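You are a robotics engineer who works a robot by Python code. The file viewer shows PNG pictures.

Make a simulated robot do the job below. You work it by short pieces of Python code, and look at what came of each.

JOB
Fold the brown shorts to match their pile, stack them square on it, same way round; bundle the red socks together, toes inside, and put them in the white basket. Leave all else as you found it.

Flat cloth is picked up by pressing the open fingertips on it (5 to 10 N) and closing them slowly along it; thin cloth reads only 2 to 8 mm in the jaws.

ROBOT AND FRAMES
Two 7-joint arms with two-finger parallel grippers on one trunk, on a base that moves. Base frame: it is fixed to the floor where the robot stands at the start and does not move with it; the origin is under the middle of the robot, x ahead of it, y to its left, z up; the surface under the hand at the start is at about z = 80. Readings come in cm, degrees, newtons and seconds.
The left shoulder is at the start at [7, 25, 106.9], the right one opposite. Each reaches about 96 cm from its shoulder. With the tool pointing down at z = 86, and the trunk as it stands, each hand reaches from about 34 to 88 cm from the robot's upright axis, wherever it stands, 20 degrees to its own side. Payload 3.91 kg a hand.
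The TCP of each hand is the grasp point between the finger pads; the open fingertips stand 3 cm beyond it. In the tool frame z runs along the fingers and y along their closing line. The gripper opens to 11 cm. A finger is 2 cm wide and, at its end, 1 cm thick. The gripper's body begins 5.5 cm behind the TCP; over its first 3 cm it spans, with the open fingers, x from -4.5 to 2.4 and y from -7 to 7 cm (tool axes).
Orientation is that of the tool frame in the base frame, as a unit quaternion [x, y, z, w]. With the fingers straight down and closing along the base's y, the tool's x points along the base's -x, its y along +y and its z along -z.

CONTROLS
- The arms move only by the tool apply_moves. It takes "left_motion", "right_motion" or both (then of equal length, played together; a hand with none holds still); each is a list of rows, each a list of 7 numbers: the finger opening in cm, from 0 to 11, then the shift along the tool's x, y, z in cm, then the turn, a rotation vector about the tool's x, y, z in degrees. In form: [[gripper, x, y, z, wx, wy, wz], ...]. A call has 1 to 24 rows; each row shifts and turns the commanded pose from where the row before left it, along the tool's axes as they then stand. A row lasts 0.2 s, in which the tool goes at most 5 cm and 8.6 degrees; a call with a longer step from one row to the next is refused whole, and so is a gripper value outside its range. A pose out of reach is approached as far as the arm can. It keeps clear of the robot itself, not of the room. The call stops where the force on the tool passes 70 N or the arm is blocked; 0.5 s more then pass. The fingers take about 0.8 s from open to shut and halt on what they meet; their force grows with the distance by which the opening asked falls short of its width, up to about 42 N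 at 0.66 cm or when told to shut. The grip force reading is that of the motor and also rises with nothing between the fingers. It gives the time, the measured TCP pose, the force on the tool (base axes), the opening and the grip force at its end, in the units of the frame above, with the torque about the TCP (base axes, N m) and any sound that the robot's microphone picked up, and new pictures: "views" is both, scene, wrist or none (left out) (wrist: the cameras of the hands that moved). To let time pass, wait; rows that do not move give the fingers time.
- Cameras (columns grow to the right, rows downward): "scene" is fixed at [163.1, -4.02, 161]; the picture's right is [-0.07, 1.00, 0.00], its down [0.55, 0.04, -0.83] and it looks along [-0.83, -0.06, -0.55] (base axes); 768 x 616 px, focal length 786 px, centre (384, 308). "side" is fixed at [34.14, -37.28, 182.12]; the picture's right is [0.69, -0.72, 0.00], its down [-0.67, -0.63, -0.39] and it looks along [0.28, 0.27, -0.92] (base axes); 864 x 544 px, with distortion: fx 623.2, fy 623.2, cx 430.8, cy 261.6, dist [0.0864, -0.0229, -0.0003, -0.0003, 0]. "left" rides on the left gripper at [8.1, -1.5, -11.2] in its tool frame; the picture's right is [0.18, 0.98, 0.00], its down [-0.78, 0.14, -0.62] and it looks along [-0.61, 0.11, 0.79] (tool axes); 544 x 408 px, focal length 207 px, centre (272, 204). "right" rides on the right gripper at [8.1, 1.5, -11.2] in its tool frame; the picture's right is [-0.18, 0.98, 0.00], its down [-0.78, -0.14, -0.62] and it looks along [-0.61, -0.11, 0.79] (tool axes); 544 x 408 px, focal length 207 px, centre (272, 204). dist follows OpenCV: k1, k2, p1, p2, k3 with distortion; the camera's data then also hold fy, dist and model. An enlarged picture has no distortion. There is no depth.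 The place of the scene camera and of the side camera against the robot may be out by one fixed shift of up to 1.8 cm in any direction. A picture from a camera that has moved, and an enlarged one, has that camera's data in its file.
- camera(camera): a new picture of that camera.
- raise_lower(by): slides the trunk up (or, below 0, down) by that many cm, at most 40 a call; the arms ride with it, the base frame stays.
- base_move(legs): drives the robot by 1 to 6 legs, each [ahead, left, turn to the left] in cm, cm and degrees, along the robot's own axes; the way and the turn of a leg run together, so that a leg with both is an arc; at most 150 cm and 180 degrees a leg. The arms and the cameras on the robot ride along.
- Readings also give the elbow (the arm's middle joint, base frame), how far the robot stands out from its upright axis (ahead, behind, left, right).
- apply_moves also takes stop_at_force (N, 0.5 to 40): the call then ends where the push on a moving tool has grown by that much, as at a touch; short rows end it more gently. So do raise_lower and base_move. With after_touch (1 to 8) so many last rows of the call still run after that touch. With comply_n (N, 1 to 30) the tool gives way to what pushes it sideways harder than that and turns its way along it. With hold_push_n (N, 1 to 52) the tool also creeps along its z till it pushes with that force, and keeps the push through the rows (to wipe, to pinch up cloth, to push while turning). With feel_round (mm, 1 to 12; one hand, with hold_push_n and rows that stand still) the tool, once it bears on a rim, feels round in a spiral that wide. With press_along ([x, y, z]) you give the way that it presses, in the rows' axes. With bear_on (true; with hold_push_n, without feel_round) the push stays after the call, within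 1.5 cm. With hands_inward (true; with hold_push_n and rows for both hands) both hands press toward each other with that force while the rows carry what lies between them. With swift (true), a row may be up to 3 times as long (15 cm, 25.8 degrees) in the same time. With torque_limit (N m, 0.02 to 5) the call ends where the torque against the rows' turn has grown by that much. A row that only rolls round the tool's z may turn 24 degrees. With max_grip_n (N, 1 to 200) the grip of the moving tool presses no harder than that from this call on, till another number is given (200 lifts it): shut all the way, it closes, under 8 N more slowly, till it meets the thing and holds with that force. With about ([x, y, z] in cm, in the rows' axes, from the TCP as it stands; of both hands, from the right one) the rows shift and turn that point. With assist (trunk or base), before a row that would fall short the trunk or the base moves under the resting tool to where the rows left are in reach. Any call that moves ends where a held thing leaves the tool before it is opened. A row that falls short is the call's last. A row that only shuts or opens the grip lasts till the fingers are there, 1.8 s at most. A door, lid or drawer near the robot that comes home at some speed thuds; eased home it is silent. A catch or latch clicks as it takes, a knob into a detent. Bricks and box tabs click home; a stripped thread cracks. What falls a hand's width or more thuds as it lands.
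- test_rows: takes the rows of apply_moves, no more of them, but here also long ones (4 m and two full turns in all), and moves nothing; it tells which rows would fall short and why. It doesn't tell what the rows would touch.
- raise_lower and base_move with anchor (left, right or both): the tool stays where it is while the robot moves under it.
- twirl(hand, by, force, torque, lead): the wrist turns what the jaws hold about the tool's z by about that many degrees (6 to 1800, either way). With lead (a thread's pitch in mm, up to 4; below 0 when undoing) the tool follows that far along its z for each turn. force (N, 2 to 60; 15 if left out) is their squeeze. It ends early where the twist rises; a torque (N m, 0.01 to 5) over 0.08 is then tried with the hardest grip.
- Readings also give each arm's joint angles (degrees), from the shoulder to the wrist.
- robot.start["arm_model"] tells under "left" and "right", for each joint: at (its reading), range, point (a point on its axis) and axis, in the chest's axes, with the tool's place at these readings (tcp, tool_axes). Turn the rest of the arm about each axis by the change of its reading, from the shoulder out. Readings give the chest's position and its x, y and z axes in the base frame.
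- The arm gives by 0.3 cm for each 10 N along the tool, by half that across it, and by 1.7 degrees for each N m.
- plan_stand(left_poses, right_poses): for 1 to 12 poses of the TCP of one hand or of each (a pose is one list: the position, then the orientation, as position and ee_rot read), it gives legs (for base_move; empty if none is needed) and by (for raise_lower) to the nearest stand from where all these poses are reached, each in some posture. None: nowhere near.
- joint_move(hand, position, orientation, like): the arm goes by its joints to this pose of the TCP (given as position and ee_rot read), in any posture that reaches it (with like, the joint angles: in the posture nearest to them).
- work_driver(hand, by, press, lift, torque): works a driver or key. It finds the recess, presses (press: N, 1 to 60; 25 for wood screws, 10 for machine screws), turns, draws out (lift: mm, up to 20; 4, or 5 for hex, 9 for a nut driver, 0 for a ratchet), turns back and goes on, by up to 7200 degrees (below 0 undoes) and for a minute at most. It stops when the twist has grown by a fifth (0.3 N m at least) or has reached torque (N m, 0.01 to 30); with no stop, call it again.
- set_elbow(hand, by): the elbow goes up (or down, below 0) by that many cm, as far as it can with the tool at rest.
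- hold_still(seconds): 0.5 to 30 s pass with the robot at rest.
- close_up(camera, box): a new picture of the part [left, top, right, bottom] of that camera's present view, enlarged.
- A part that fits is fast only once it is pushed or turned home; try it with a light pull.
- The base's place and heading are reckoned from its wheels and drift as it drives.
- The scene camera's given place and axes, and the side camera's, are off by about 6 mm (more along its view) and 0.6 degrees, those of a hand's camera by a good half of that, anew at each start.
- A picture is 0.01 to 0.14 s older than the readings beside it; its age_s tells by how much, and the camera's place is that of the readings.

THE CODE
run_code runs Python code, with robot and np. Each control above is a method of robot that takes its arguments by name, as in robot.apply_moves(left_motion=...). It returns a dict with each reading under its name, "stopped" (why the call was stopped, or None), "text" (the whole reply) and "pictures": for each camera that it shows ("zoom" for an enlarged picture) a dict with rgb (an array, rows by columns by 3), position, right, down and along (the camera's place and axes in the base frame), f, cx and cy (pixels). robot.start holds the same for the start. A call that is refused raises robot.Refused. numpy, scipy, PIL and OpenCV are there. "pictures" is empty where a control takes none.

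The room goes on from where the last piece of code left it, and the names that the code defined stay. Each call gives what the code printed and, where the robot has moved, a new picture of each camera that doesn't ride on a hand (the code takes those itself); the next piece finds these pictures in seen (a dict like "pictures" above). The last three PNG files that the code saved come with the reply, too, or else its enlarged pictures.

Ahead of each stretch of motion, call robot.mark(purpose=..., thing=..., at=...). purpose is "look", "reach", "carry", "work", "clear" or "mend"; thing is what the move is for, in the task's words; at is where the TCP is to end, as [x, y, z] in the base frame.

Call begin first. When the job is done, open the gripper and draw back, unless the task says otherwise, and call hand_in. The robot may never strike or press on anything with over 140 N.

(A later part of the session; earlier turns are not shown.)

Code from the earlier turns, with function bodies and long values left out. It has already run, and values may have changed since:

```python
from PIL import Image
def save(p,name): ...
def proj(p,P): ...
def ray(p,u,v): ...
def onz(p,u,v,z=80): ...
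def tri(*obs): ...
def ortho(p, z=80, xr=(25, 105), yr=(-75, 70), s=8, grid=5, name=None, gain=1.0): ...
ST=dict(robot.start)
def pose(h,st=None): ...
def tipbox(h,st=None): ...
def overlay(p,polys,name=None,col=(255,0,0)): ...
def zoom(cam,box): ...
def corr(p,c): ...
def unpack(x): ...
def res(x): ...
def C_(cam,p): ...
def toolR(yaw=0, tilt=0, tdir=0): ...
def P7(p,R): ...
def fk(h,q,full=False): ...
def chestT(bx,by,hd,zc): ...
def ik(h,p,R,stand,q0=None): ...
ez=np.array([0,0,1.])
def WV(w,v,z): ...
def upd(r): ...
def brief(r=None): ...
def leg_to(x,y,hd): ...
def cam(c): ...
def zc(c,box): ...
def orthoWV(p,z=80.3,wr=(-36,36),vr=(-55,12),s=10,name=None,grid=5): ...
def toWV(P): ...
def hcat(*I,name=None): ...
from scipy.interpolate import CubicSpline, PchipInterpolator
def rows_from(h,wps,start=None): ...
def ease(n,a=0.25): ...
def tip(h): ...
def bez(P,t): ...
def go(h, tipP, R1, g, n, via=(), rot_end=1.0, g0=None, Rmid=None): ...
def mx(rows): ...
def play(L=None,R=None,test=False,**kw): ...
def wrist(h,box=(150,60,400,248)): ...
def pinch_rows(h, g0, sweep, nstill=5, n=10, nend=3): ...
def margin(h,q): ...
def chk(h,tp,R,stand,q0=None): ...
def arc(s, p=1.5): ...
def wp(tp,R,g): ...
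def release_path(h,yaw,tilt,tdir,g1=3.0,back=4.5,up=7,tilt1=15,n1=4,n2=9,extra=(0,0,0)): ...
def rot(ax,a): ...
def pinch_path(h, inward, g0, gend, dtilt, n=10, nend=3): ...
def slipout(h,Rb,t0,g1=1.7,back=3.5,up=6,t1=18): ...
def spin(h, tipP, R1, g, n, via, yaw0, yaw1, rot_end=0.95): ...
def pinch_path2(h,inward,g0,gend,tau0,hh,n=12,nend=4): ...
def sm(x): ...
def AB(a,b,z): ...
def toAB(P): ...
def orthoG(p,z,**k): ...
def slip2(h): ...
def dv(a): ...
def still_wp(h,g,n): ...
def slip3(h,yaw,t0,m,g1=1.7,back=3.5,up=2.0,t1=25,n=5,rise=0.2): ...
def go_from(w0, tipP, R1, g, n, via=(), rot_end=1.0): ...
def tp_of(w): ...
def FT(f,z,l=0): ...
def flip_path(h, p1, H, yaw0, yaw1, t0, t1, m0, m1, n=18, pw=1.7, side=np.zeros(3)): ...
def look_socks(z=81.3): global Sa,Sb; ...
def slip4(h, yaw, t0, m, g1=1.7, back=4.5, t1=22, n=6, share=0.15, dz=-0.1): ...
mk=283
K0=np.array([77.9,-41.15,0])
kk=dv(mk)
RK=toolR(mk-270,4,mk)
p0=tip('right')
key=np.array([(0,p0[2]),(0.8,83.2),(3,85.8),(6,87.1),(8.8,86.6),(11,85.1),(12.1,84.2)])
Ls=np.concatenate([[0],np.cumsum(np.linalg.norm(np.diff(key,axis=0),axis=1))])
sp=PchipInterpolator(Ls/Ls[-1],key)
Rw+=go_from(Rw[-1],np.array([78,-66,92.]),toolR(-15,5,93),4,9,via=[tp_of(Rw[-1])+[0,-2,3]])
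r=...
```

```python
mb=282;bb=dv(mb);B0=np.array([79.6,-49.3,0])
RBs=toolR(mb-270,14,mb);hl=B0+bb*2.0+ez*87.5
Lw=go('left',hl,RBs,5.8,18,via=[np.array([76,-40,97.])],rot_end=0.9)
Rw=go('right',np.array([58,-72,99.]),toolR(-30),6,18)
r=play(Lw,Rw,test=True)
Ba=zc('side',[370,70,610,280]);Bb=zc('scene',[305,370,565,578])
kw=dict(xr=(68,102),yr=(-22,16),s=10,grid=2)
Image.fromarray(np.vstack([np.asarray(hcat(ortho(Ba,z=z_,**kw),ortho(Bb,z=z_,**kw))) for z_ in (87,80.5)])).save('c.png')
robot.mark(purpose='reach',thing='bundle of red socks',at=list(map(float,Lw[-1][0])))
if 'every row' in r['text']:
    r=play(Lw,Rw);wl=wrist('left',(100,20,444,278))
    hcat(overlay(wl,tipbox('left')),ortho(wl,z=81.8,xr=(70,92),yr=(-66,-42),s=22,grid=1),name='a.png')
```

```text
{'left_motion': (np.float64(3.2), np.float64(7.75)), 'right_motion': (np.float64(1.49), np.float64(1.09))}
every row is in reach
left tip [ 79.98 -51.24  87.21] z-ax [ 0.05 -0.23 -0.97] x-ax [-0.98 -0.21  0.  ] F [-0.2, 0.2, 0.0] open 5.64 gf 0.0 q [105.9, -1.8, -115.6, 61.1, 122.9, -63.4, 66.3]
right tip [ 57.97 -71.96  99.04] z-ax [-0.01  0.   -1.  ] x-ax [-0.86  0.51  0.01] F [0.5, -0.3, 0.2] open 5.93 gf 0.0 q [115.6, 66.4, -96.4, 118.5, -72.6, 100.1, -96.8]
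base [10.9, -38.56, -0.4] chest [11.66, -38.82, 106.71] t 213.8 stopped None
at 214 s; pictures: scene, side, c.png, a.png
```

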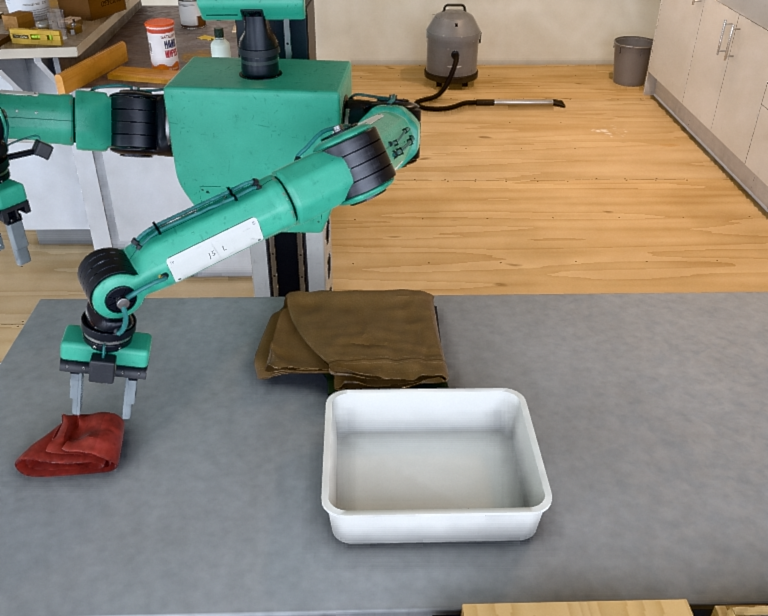

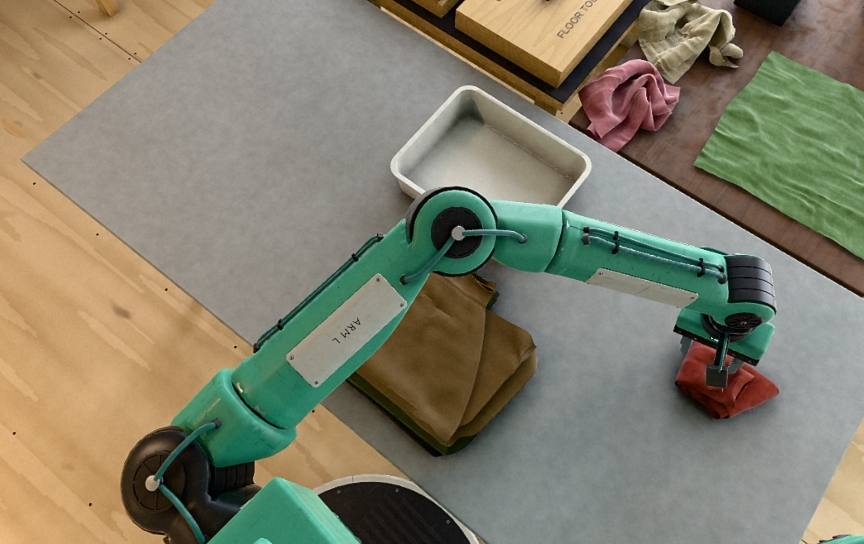

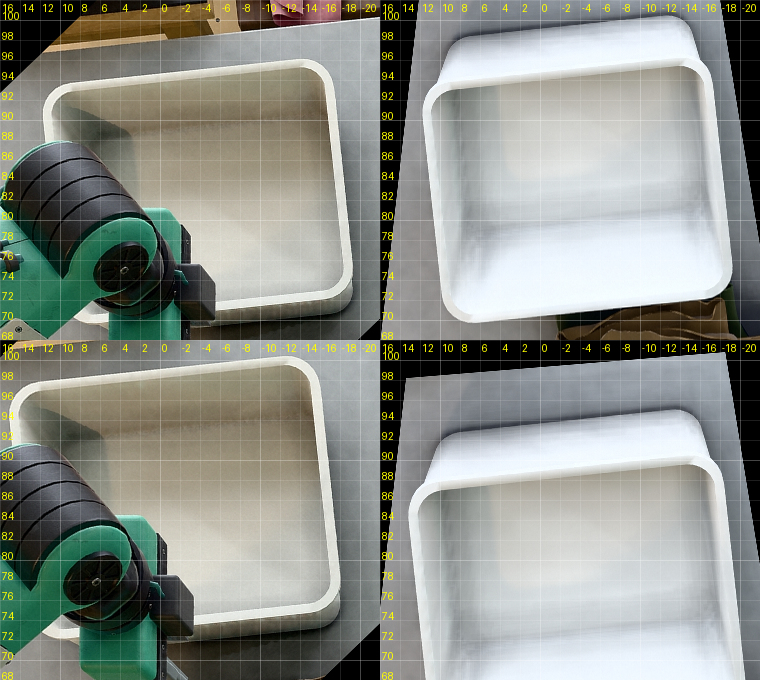

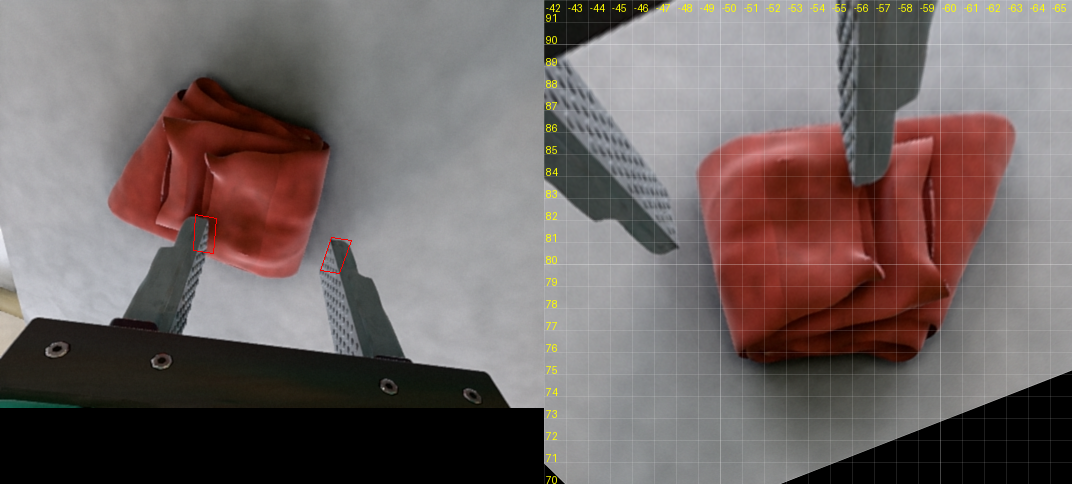

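```python
B0=np.array([80.4,-49.7,0]);RBs=toolR(mb-270,13,mb)
robot.mark(purpose='reach',thing='bundle of red socks',at=list(map(float,B0+bb*3+ez*83.6)))
r=play(go('left',B0+bb*1.95+ez*81.6,RBs,5.6,7),None)
r=upd(robot.apply_moves(left_motion=[[5.6,0,0,0,0,0,0]]*6,hold_push_n=6,bear_on=True));brief()
print('moment',np.array(ST['left_moment'])@np.cross(-ez,bb),ST['left_moment'])
save(wrist('left',(150,70,420,273)),'a.png');save(zoom('scene',[0,370,200,530]),'b.png')
```

```text
left tip [ 80.79 -51.6   81.65] z-ax [ 0.05 -0.22 -0.98] x-ax [-0.98 -0.2  -0.  ] F [-0.3, -0.2, 1.1] open 5.64 gf 0.7 q [101.0, -4.1, -117.7, 57.5, 121.0, -61.0, 64.6]
right tip [ 57.97 -71.99  99.03] z-ax [-0.01  0.   -1.  ] x-ax [-0.86  0.5   0.01] F [0.5, -0.2, -0.1] open 5.93 gf 0.0 q [115.6, 66.5, -96.4, 118.5, -72.6, 100.1, -96.9]
base [10.9, -38.56, -0.4] chest [11.65, -38.85, 106.73] t 216.3 stopped None
left tip [ 80.84 -51.7   81.15] z-ax [ 0.05 -0.22 -0.97] x-ax [-0.98 -0.2  -0.  ] F [-0.9, 0.6, 3.5] open 5.64 gf 0.0 q [100.4, -4.3, -117.7, 57.1, 120.6, -60.7, 64.6]
right tip [ 57.96 -71.98  99.04] z-ax [-0.01  0.   -1.  ] x-ax [-0.86  0.5   0.01] F [0.4, -0.3, 0.0] open 5.93 gf 0.0 q [115.6, 66.5, -96.4, 118.4, -72.6, 100.1, -96.9]
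base [10.9, -38.56, -0.4] chest [11.62, -38.84, 106.73] t 217.8 stopped None
moment 0.1354756557281051 [-0.13, -0.04, -0.01]
at 219 s; pictures: scene, side, a.png, b.png
```

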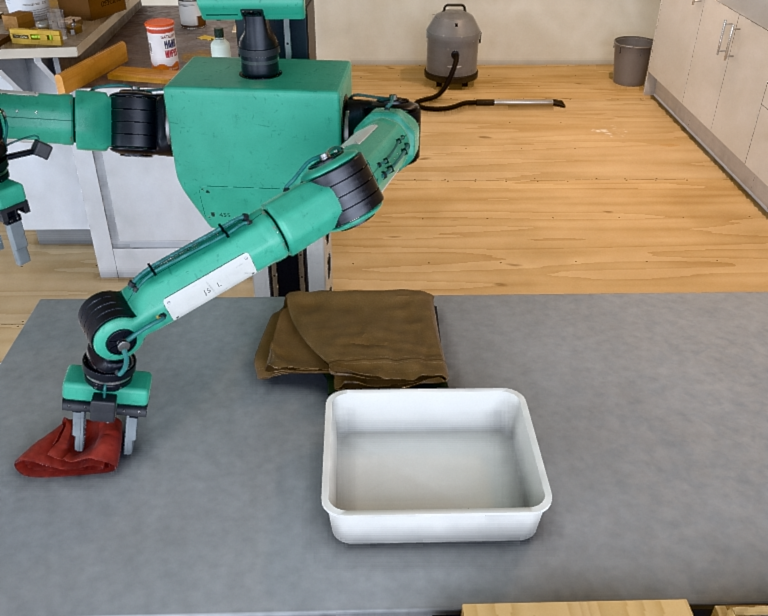

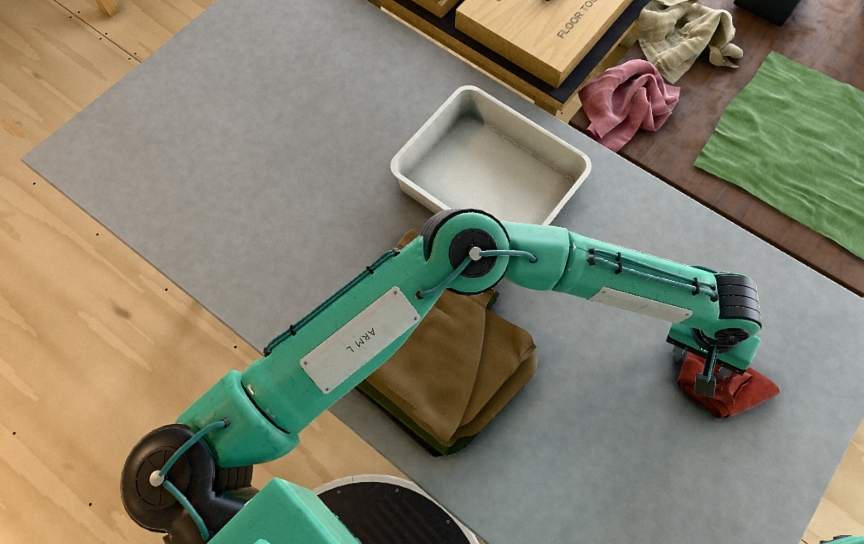

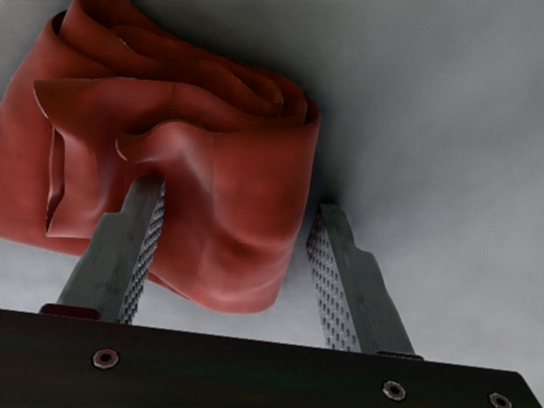

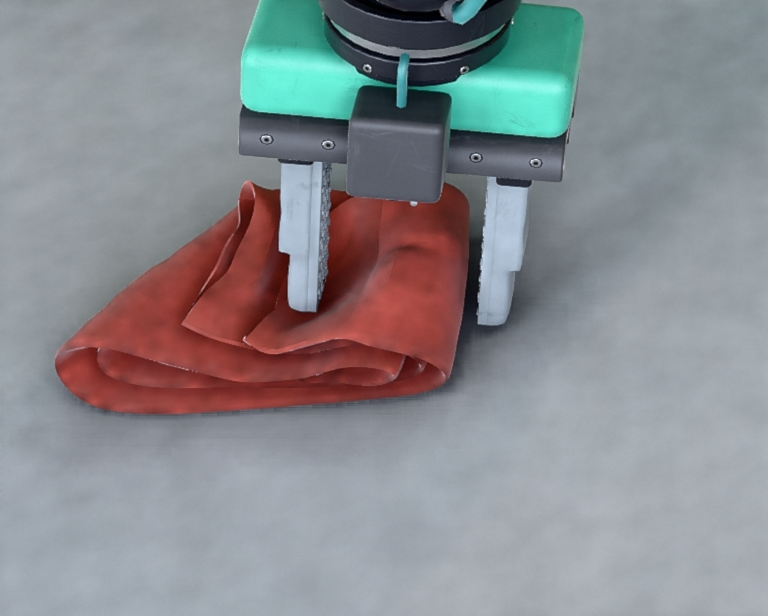

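```python
Lw=pinch_path2('left',bb,5.64,1.9,13,1.45,n=12,nend=3)
r=play(Lw,None,test=True)
r=play(Lw,None,hold_push_n=5,max_grip_n=14)
save(wrist('left',(150,70,420,273)),'a.png');save(zoom('scene',[0,370,200,530]),'b.png')
```

```text
{'left_motion': (np.float64(0.19), np.float64(4.35))}
every row is in reach
left tip [ 81.32 -53.62  81.4 ] z-ax [ 0.11 -0.49 -0.86] x-ax [-0.98 -0.21 -0.01] F [-0.3, 0.3, 5.8] open 1.4 gf 11.2 q [96.3, 3.6, -111.5, 65.0, 118.6, -45.4, 62.9]
right tip [ 57.91 -71.97  99.05] z-ax [-0.01  0.   -1.  ] x-ax [-0.86  0.5   0.01] F [0.2, -0.3, -0.2] open 5.93 gf 0.1 q [115.6, 66.5, -96.4, 118.5, -72.6, 100.1, -96.9]
base [10.9, -38.56, -0.4] chest [11.58, -38.82, 106.73] t 223.3 stopped None
at 223 s; pictures: scene, side, a.png, b.png
```

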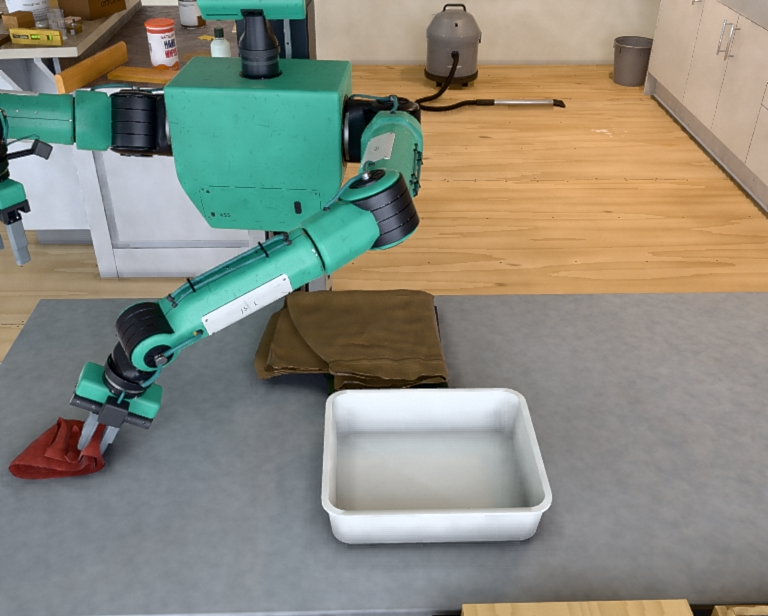

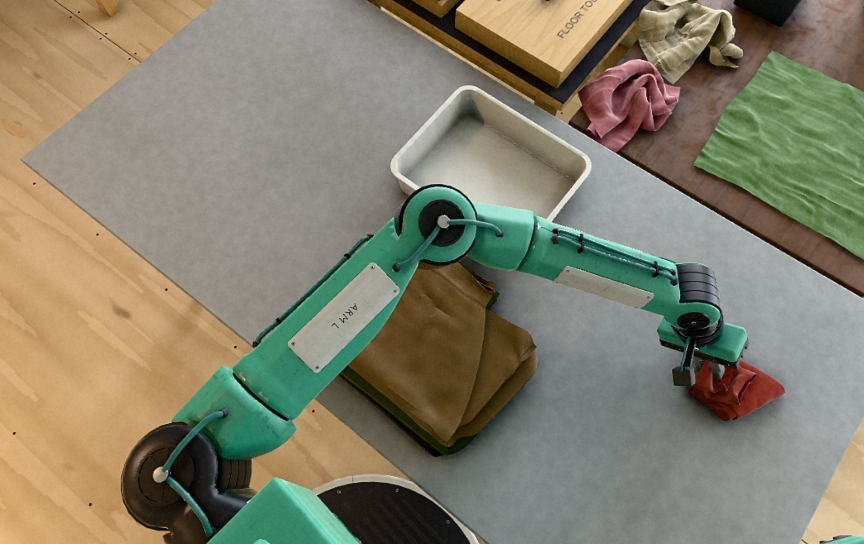

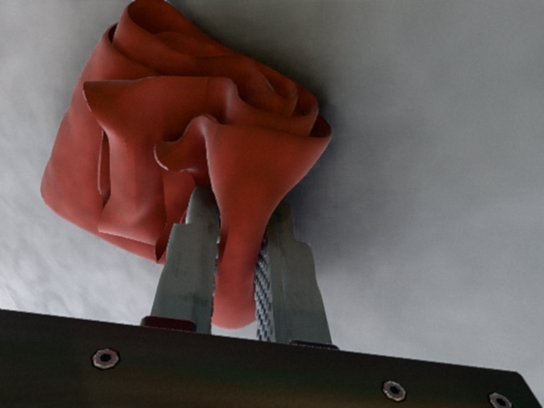

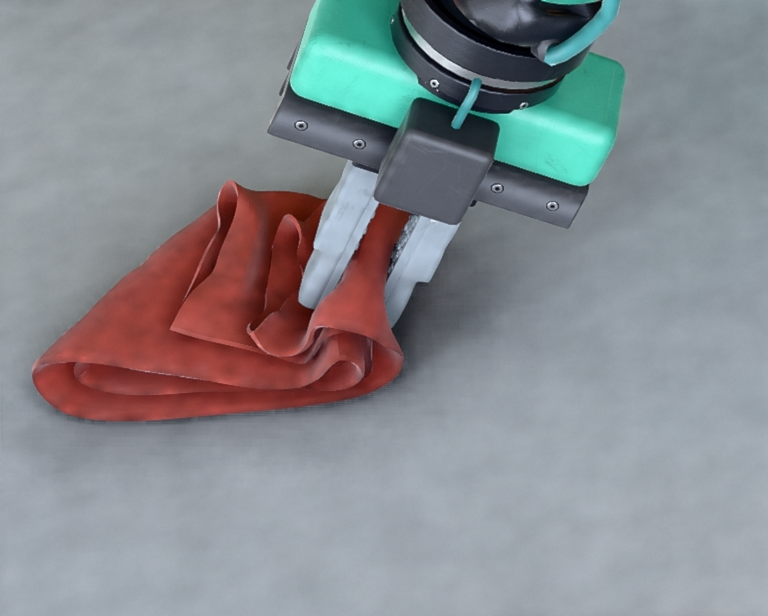

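```python
p0=tip('left');p1=np.array([83.0,-6.5,93.0])
Lw=go('left',p1,toolR(6,30,276),0,24,via=[p0+[0,0,22],np.array([82,-30,104.]),np.array([83,-5,106.])],g0=0)
print(np.array([tp_of(w) for w in Lw]))
r=play(Lw,None,test=True)
robot.mark(purpose='carry',thing='bundle of red socks to the white basket',at=list(map(float,Lw[-1][0])))
if 'every row' in r['text']:
    r=play(Lw,None);save(wrist('left',(100,20,444,278)),'a.png');save(zoom('scene',[300,330,570,546]),'b.png')
```

```text
[[ 81.32 -53.61  82.16]
 [ 81.32 -53.54  83.45]
 [ 81.33 -53.32  85.27]
 [ 81.34 -52.79  87.58]
 [ 81.37 -51.73  90.29]
 [ 81.43 -50.01  93.02]
 [ 81.5  -47.79  95.37]
 [ 81.58 -45.21  97.3 ]
 [ 81.67 -42.37  98.86]
 [ 81.77 -39.38 100.08]
 [ 81.87 -36.29 101.02]
 [ 81.98 -33.13 101.73]
 [ 82.09 -29.94 102.22]
 [ 82.2  -26.72 102.51]
 [ 82.32 -23.49 102.61]
 [ 82.44 -20.26 102.49]
 [ 82.56 -17.05 102.13]
 [ 82.68 -13.89 101.45]
 [ 82.8  -10.87 100.31]
 [ 82.9   -8.47  98.68]
 [ 82.96  -7.06  96.79]
 [ 82.99  -6.52  95.04]
 [ 83.    -6.45  93.75]
 [ 83.    -6.5   93.  ]]
{'left_motion': (np.float64(3.24), np.float64(0.3))}
every row is in reach
left tip [83.02 -6.39 92.82] z-ax [ 0.05 -0.49 -0.87] x-ax [-0.99 -0.1   0.01] F [0.1, 0.5, -0.7] open 1.33 gf 11.1 q [102.6, 48.1, -103.7, 68.1, 126.8, -77.4, 21.7]
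right tip [ 57.92 -71.89  99.08] z-ax [-0.01  0.   -1.  ] x-ax [-0.86  0.5   0.01] F [0.2, -0.4, 0.0] open 5.93 gf 0.0 q [115.6, 66.6, -96.4, 118.5, -72.6, 100.1, -97.0]
base [10.9, -38.56, -0.4] chest [11.62, -38.67, 106.72] t 228.8 stopped None
at 229 s; pictures: scene, side, a.png, b.png
```

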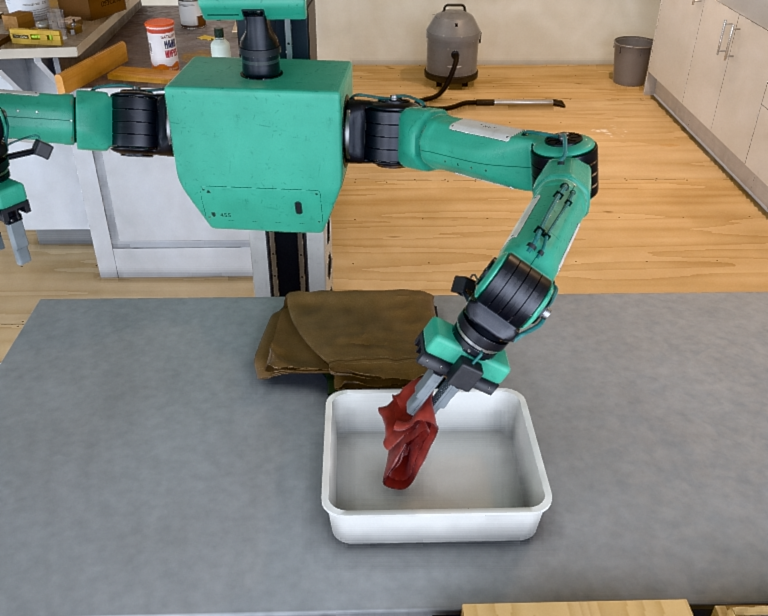

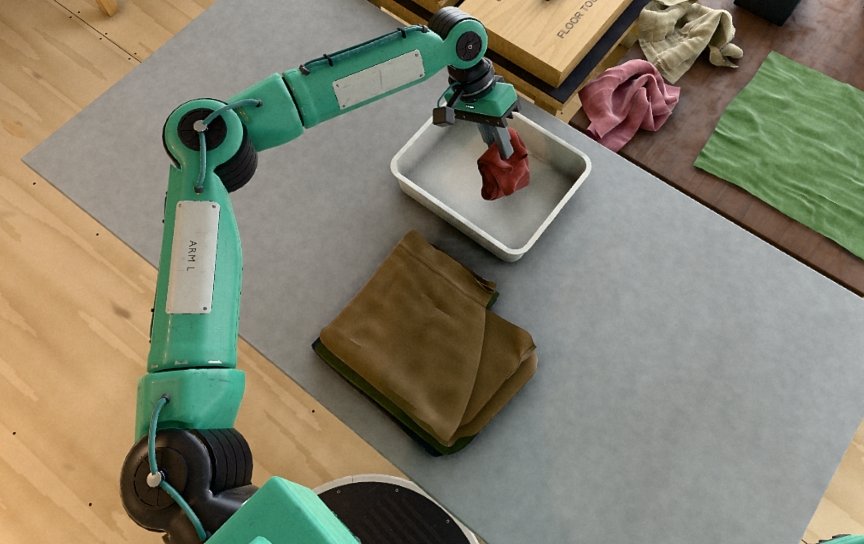

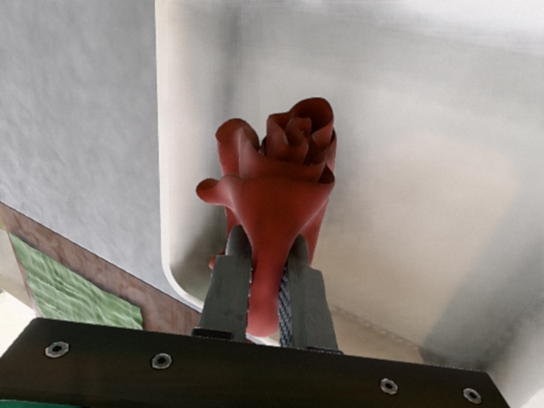

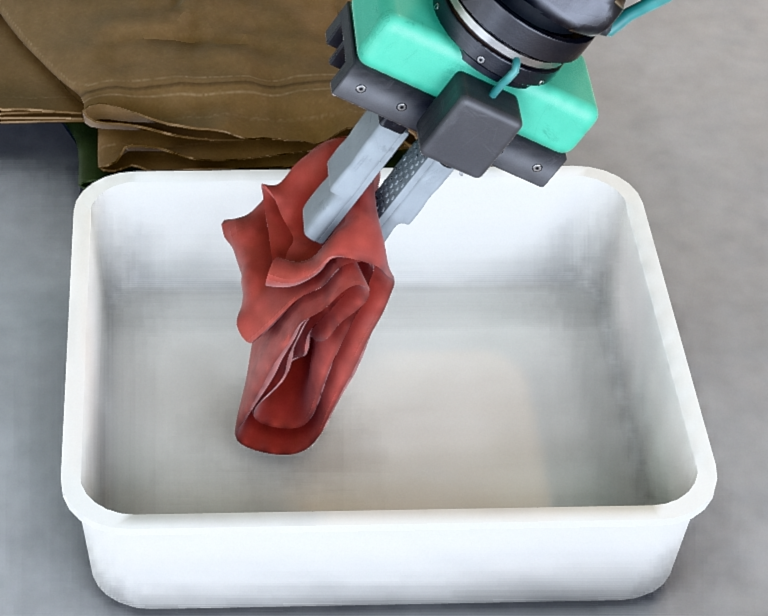

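```python
p0=tip('left')
key=np.array([(p0[1],p0[2]),(-9.3,90.6),(-9.6,88.6),(-7.0,85.0),(-4.2,82.1)])
sp=PchipInterpolator([0,0.25,0.4,0.7,1],key)
Lw=[]
for s in ease(16,0.2):
    y,z=sp(s);Lw.append(wp([83-0.1*(y+6.4),y,z],toolR(6,30,276),0))
r=play(Lw,None,test=True)
robot.mark(purpose='carry',thing='bundle of red socks into the white basket',at=list(map(float,Lw[-1][0])))
if 'every row' in r['text']:
    r=play(Lw,None);save(wrist('left',(100,20,444,278)),'a.png');save(zoom('scene',[300,350,570,566]),'b.png');save(zoom('side',[390,70,600,270]),'c.png')
```

```text
{'left_motion': (np.float64(1.2), np.float64(0.5))}
every row is in reach
left tip [82.82 -4.28 82.15] z-ax [ 0.05 -0.5  -0.86] x-ax [-0.99 -0.1  -0.  ] F [0.2, -0.1, 1.2] open 1.33 gf 11.6 q [93.5, 49.5, -105.2, 67.0, 126.9, -69.3, 14.3]
right tip [ 57.91 -71.91  99.09] z-ax [-0.01  0.   -1.  ] x-ax [-0.86  0.5   0.01] F [0.4, -0.4, -0.1] open 5.93 gf 0.0 q [115.5, 66.6, -96.4, 118.5, -72.6, 100.1, -97.0]
base [10.9, -38.56, -0.4] chest [11.6, -38.67, 106.76] t 232.4 stopped None
at 234 s; pictures: scene, side, a.png, b.png, c.png
```

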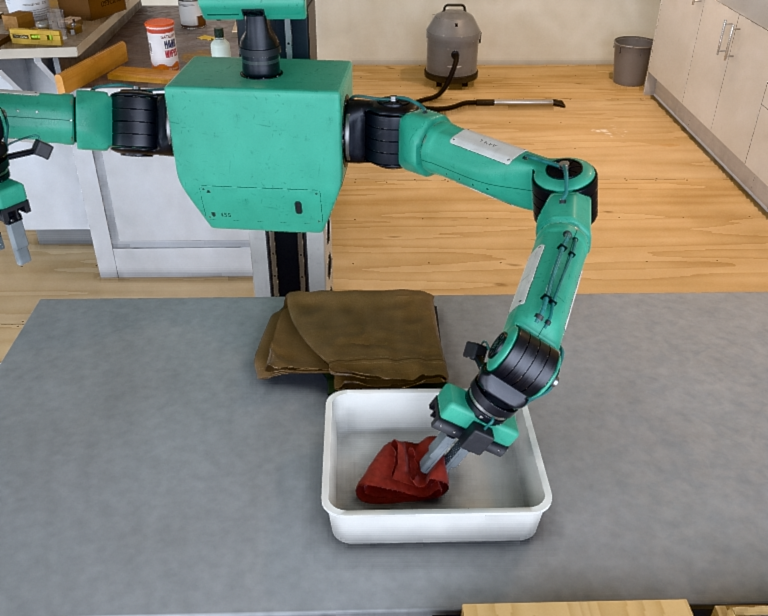

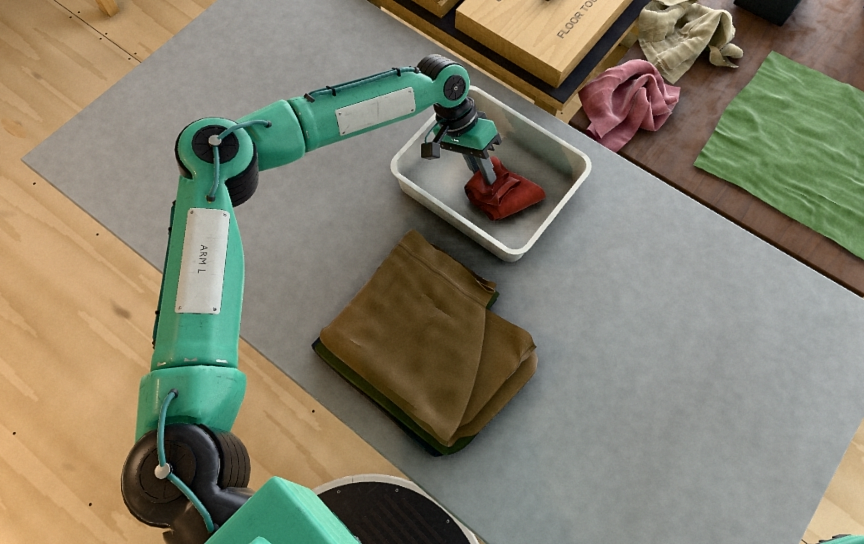

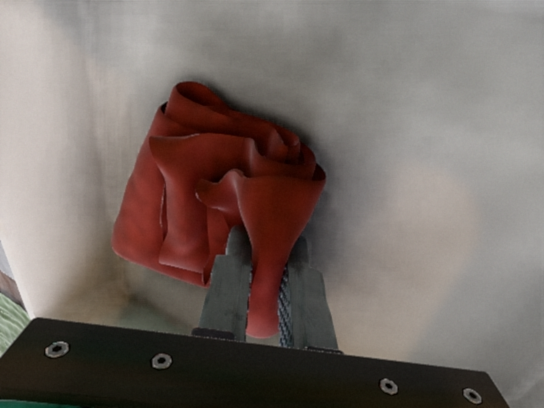

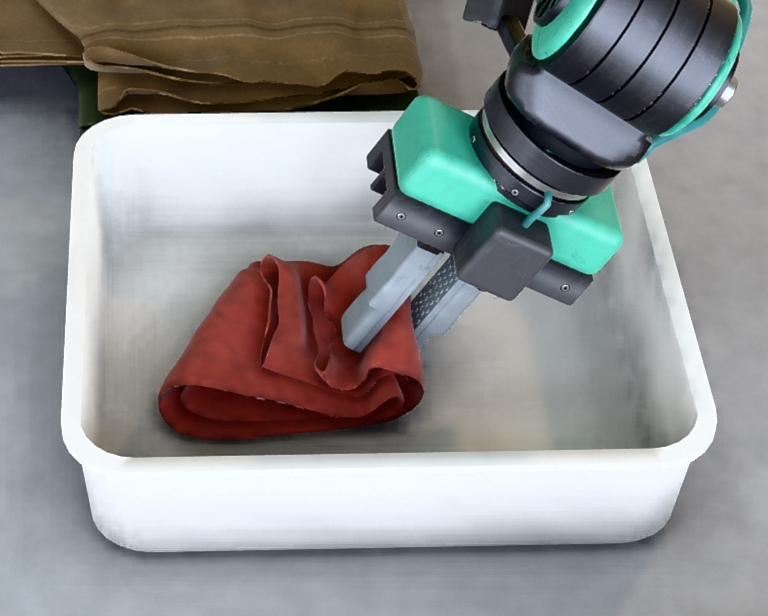

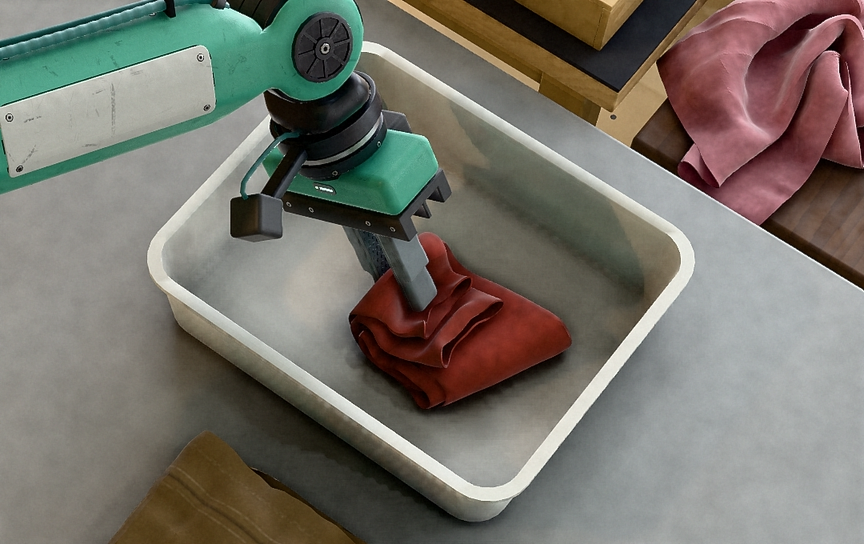

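```python
p,R=pose('left');inward=dv(276);sg=-np.sign(R[:,1]@inward);g0=ST['left_opening'];I=p+3*R[:,2]-sg*R[:,1]*g0/2;ax=np.cross(-ez,inward)
Lw=[]
for g in (2.0,2.8,3.7,4.6,5.5,6.3,6.5,6.5):
    t=min(30,np.degrees(np.arcsin(1.3/(g+1))));t=max(t,30-5*(len(Lw)+1));Rq=rot(ax,t-30)@R
    Lw.append((I+sg*Rq[:,1]*g/2-3*Rq[:,2],Rq,g))
q=tp_of(Lw[-1])
Lw+=go_from(Lw[-1],np.array([62,10,101.]),toolR(0),8,16,via=[q+[0,0,14],q+[0,3,21]])
print(np.array([tp_of(w) for w in Lw]))
r=play(Lw,None,test=True)
robot.mark(purpose='clear',thing='bundle of red socks in the white basket',at=list(map(float,Lw[-1][0])))
if 'every row' in r['text']:
    r=play(Lw,None);save(zoom('scene',[310,370,560,570]),'b.png');save(zoom('side',[430,120,590,260]),'c.png');save(cam('left'),'a.png')
```

```text
[[ 82.79  -3.95  82.05]
 [ 82.74  -3.54  82.  ]
 [ 82.7   -3.08  81.96]
 [ 82.65  -2.62  81.94]
 [ 82.6   -2.17  81.92]
 [ 82.56  -1.77  81.91]
 [ 82.55  -1.67  81.91]
 [ 82.55  -1.67  81.91]
 [ 82.55  -1.66  82.69]
 [ 82.54  -1.64  84.19]
 [ 82.52  -1.55  86.4 ]
 [ 82.4   -1.31  89.18]
 [ 82.09  -0.9   91.99]
 [ 81.44  -0.23  94.68]
 [ 80.23   0.73  97.07]
 [ 78.43   1.95  98.91]
 [ 76.21   3.27 100.11]
 [ 73.78   4.58 100.81]
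 [ 71.24   5.84 101.17]
 [ 68.67   7.06 101.3 ]
 [ 66.12   8.22 101.27]
 [ 64.09   9.11 101.17]
 [ 62.72   9.69 101.06]
 [ 62.    10.   101.  ]]
{'left_motion': (np.float64(2.85), np.float64(5.67))}
every row is in reach
left tip [ 61.83   9.91 100.85] z-ax [ 0.  0. -1.] x-ax [-1. -0. -0.] F [0.0, -0.1, 0.3] open 7.96 gf 0.0 q [130.4, 74.5, -113.5, 101.8, 103.0, -102.8, 27.0]
right tip [ 57.94 -71.85  99.1 ] z-ax [-0.01  0.   -1.  ] x-ax [-0.86  0.5   0.01] F [0.3, -0.1, 0.1] open 5.93 gf 0.1 q [115.5, 66.5, -96.5, 118.3, -72.6, 100.1, -97.0]
base [10.9, -38.56, -0.4] chest [11.52, -38.62, 106.74] t 239.4 stopped None
at 239 s; pictures: scene, side, b.png, c.png, a.png
```

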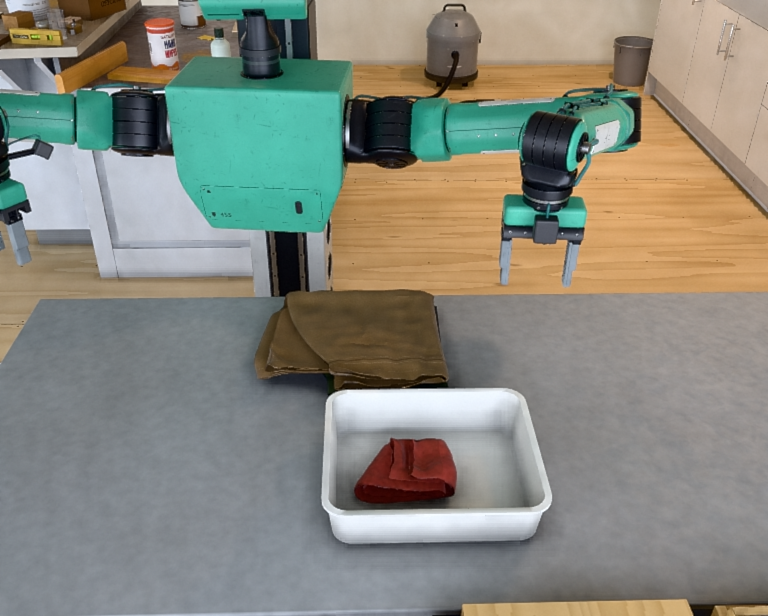

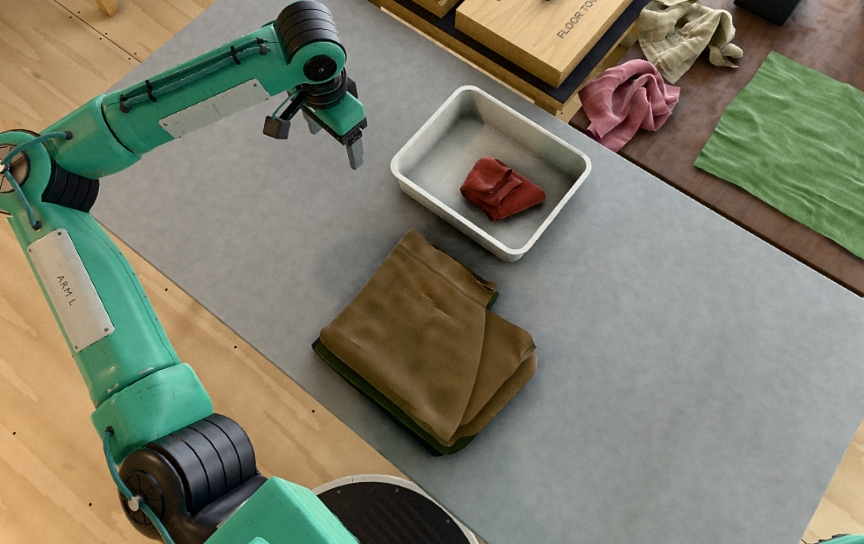

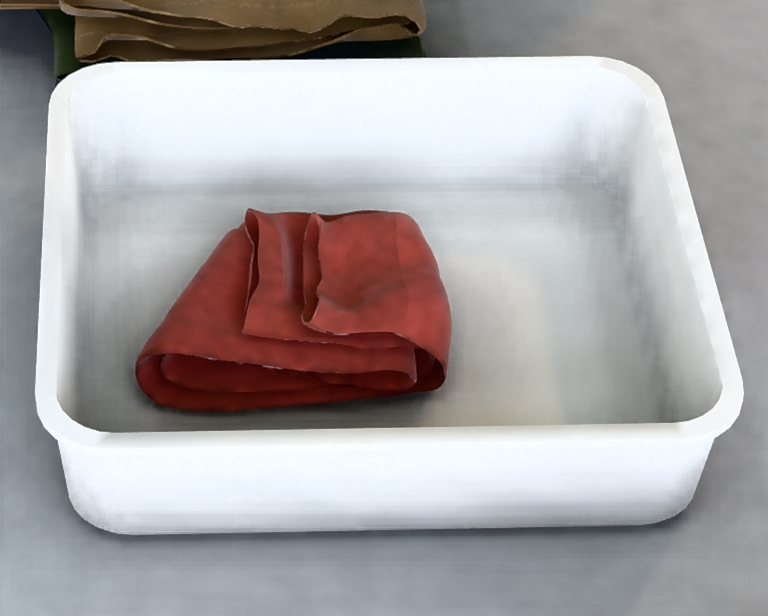

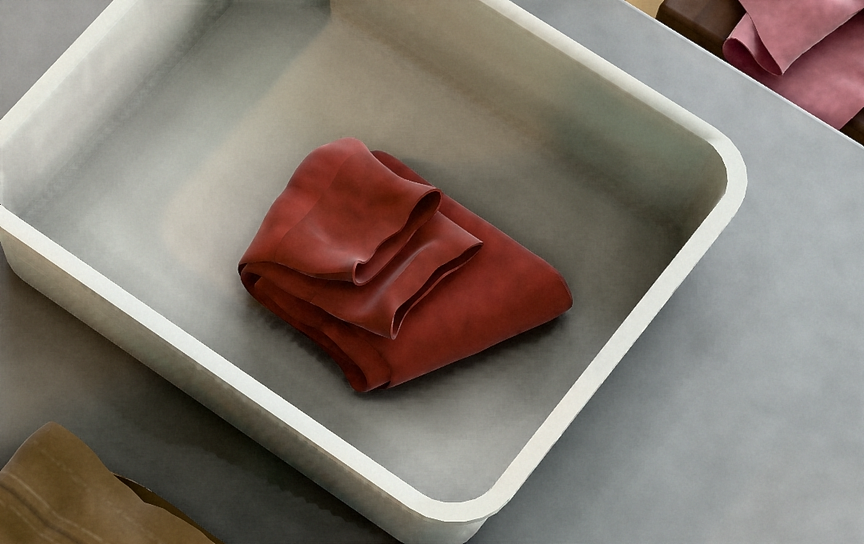

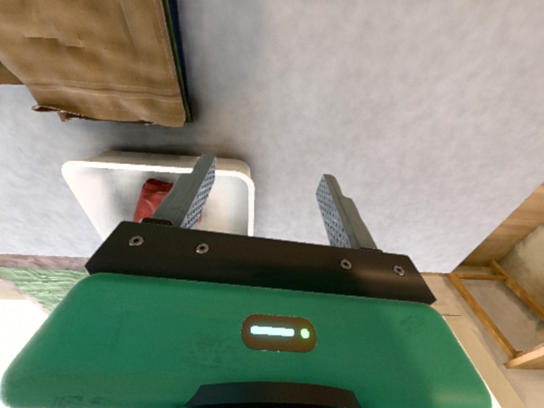

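```python
r=upd(robot.hold_still(seconds=5))
Sa=zc('side',[290,210,560,470]);Sb=zc('scene',[230,240,490,448])
hcat(orthoG(Sa,84),orthoG(Sb,84),name='a.png');save(Sa,'b.png');save(zoom('scene',[310,370,560,570]),'c.png')
```

```text
at 244 s; pictures: scene, side, a.png, b.png, c.png
```

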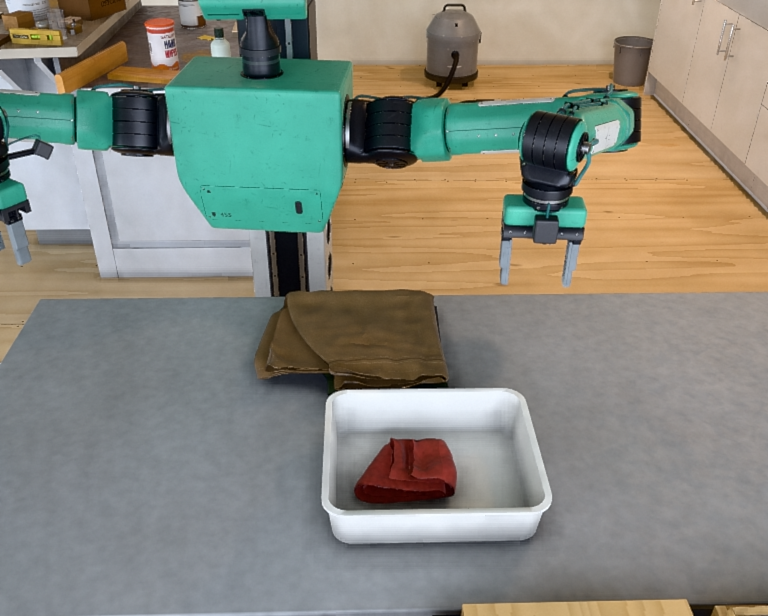

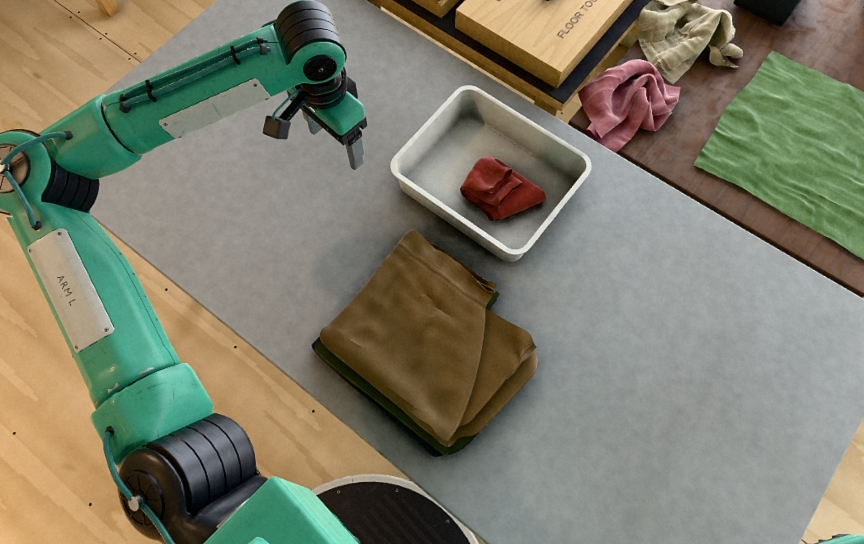

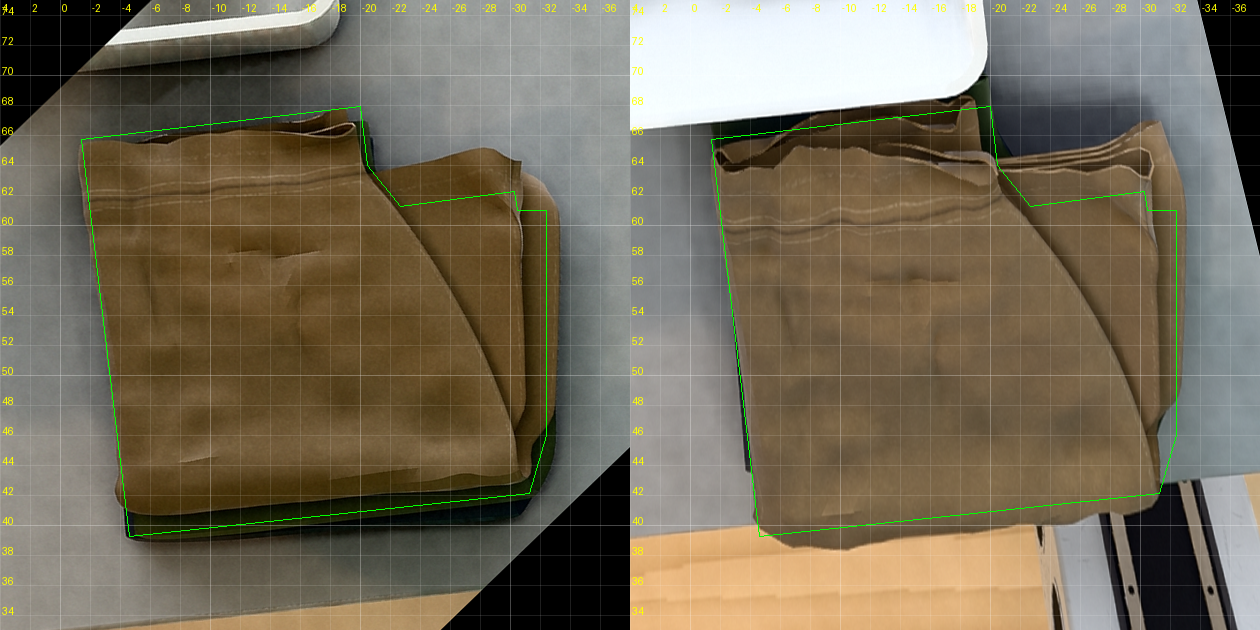

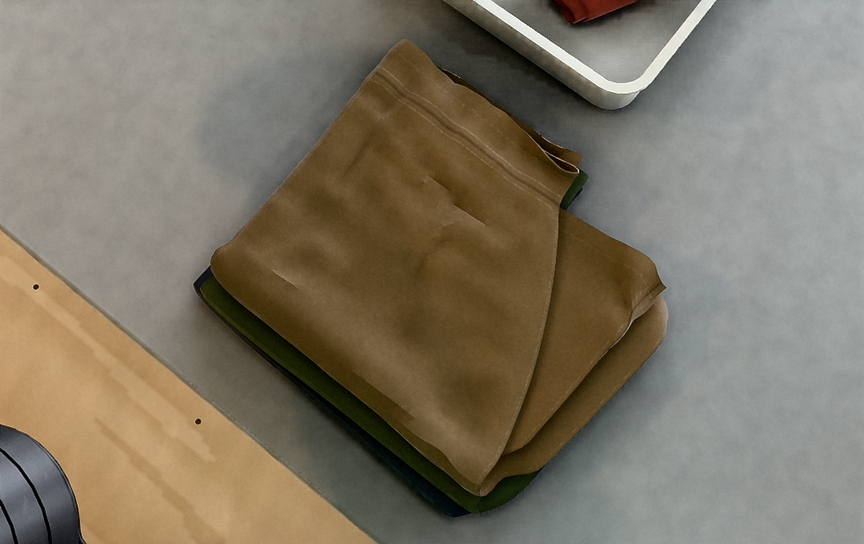

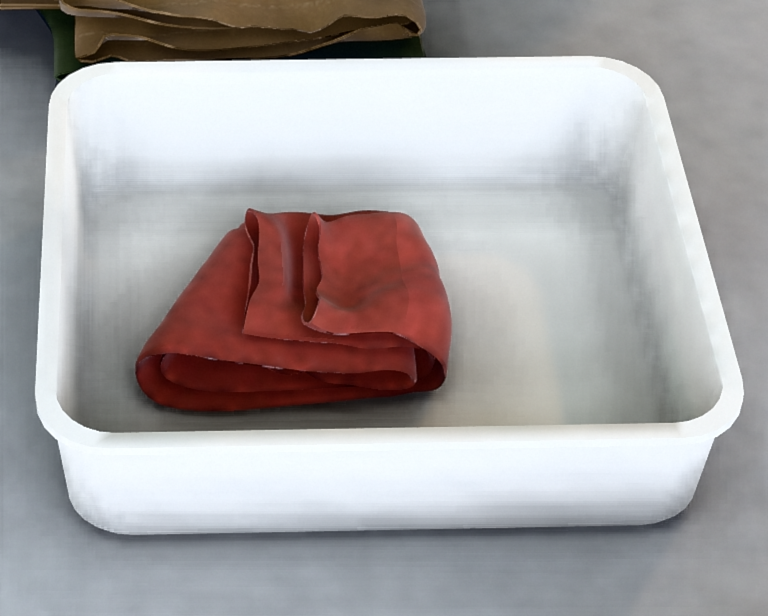

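Request:
hand_in()

```text
Handed in.
```

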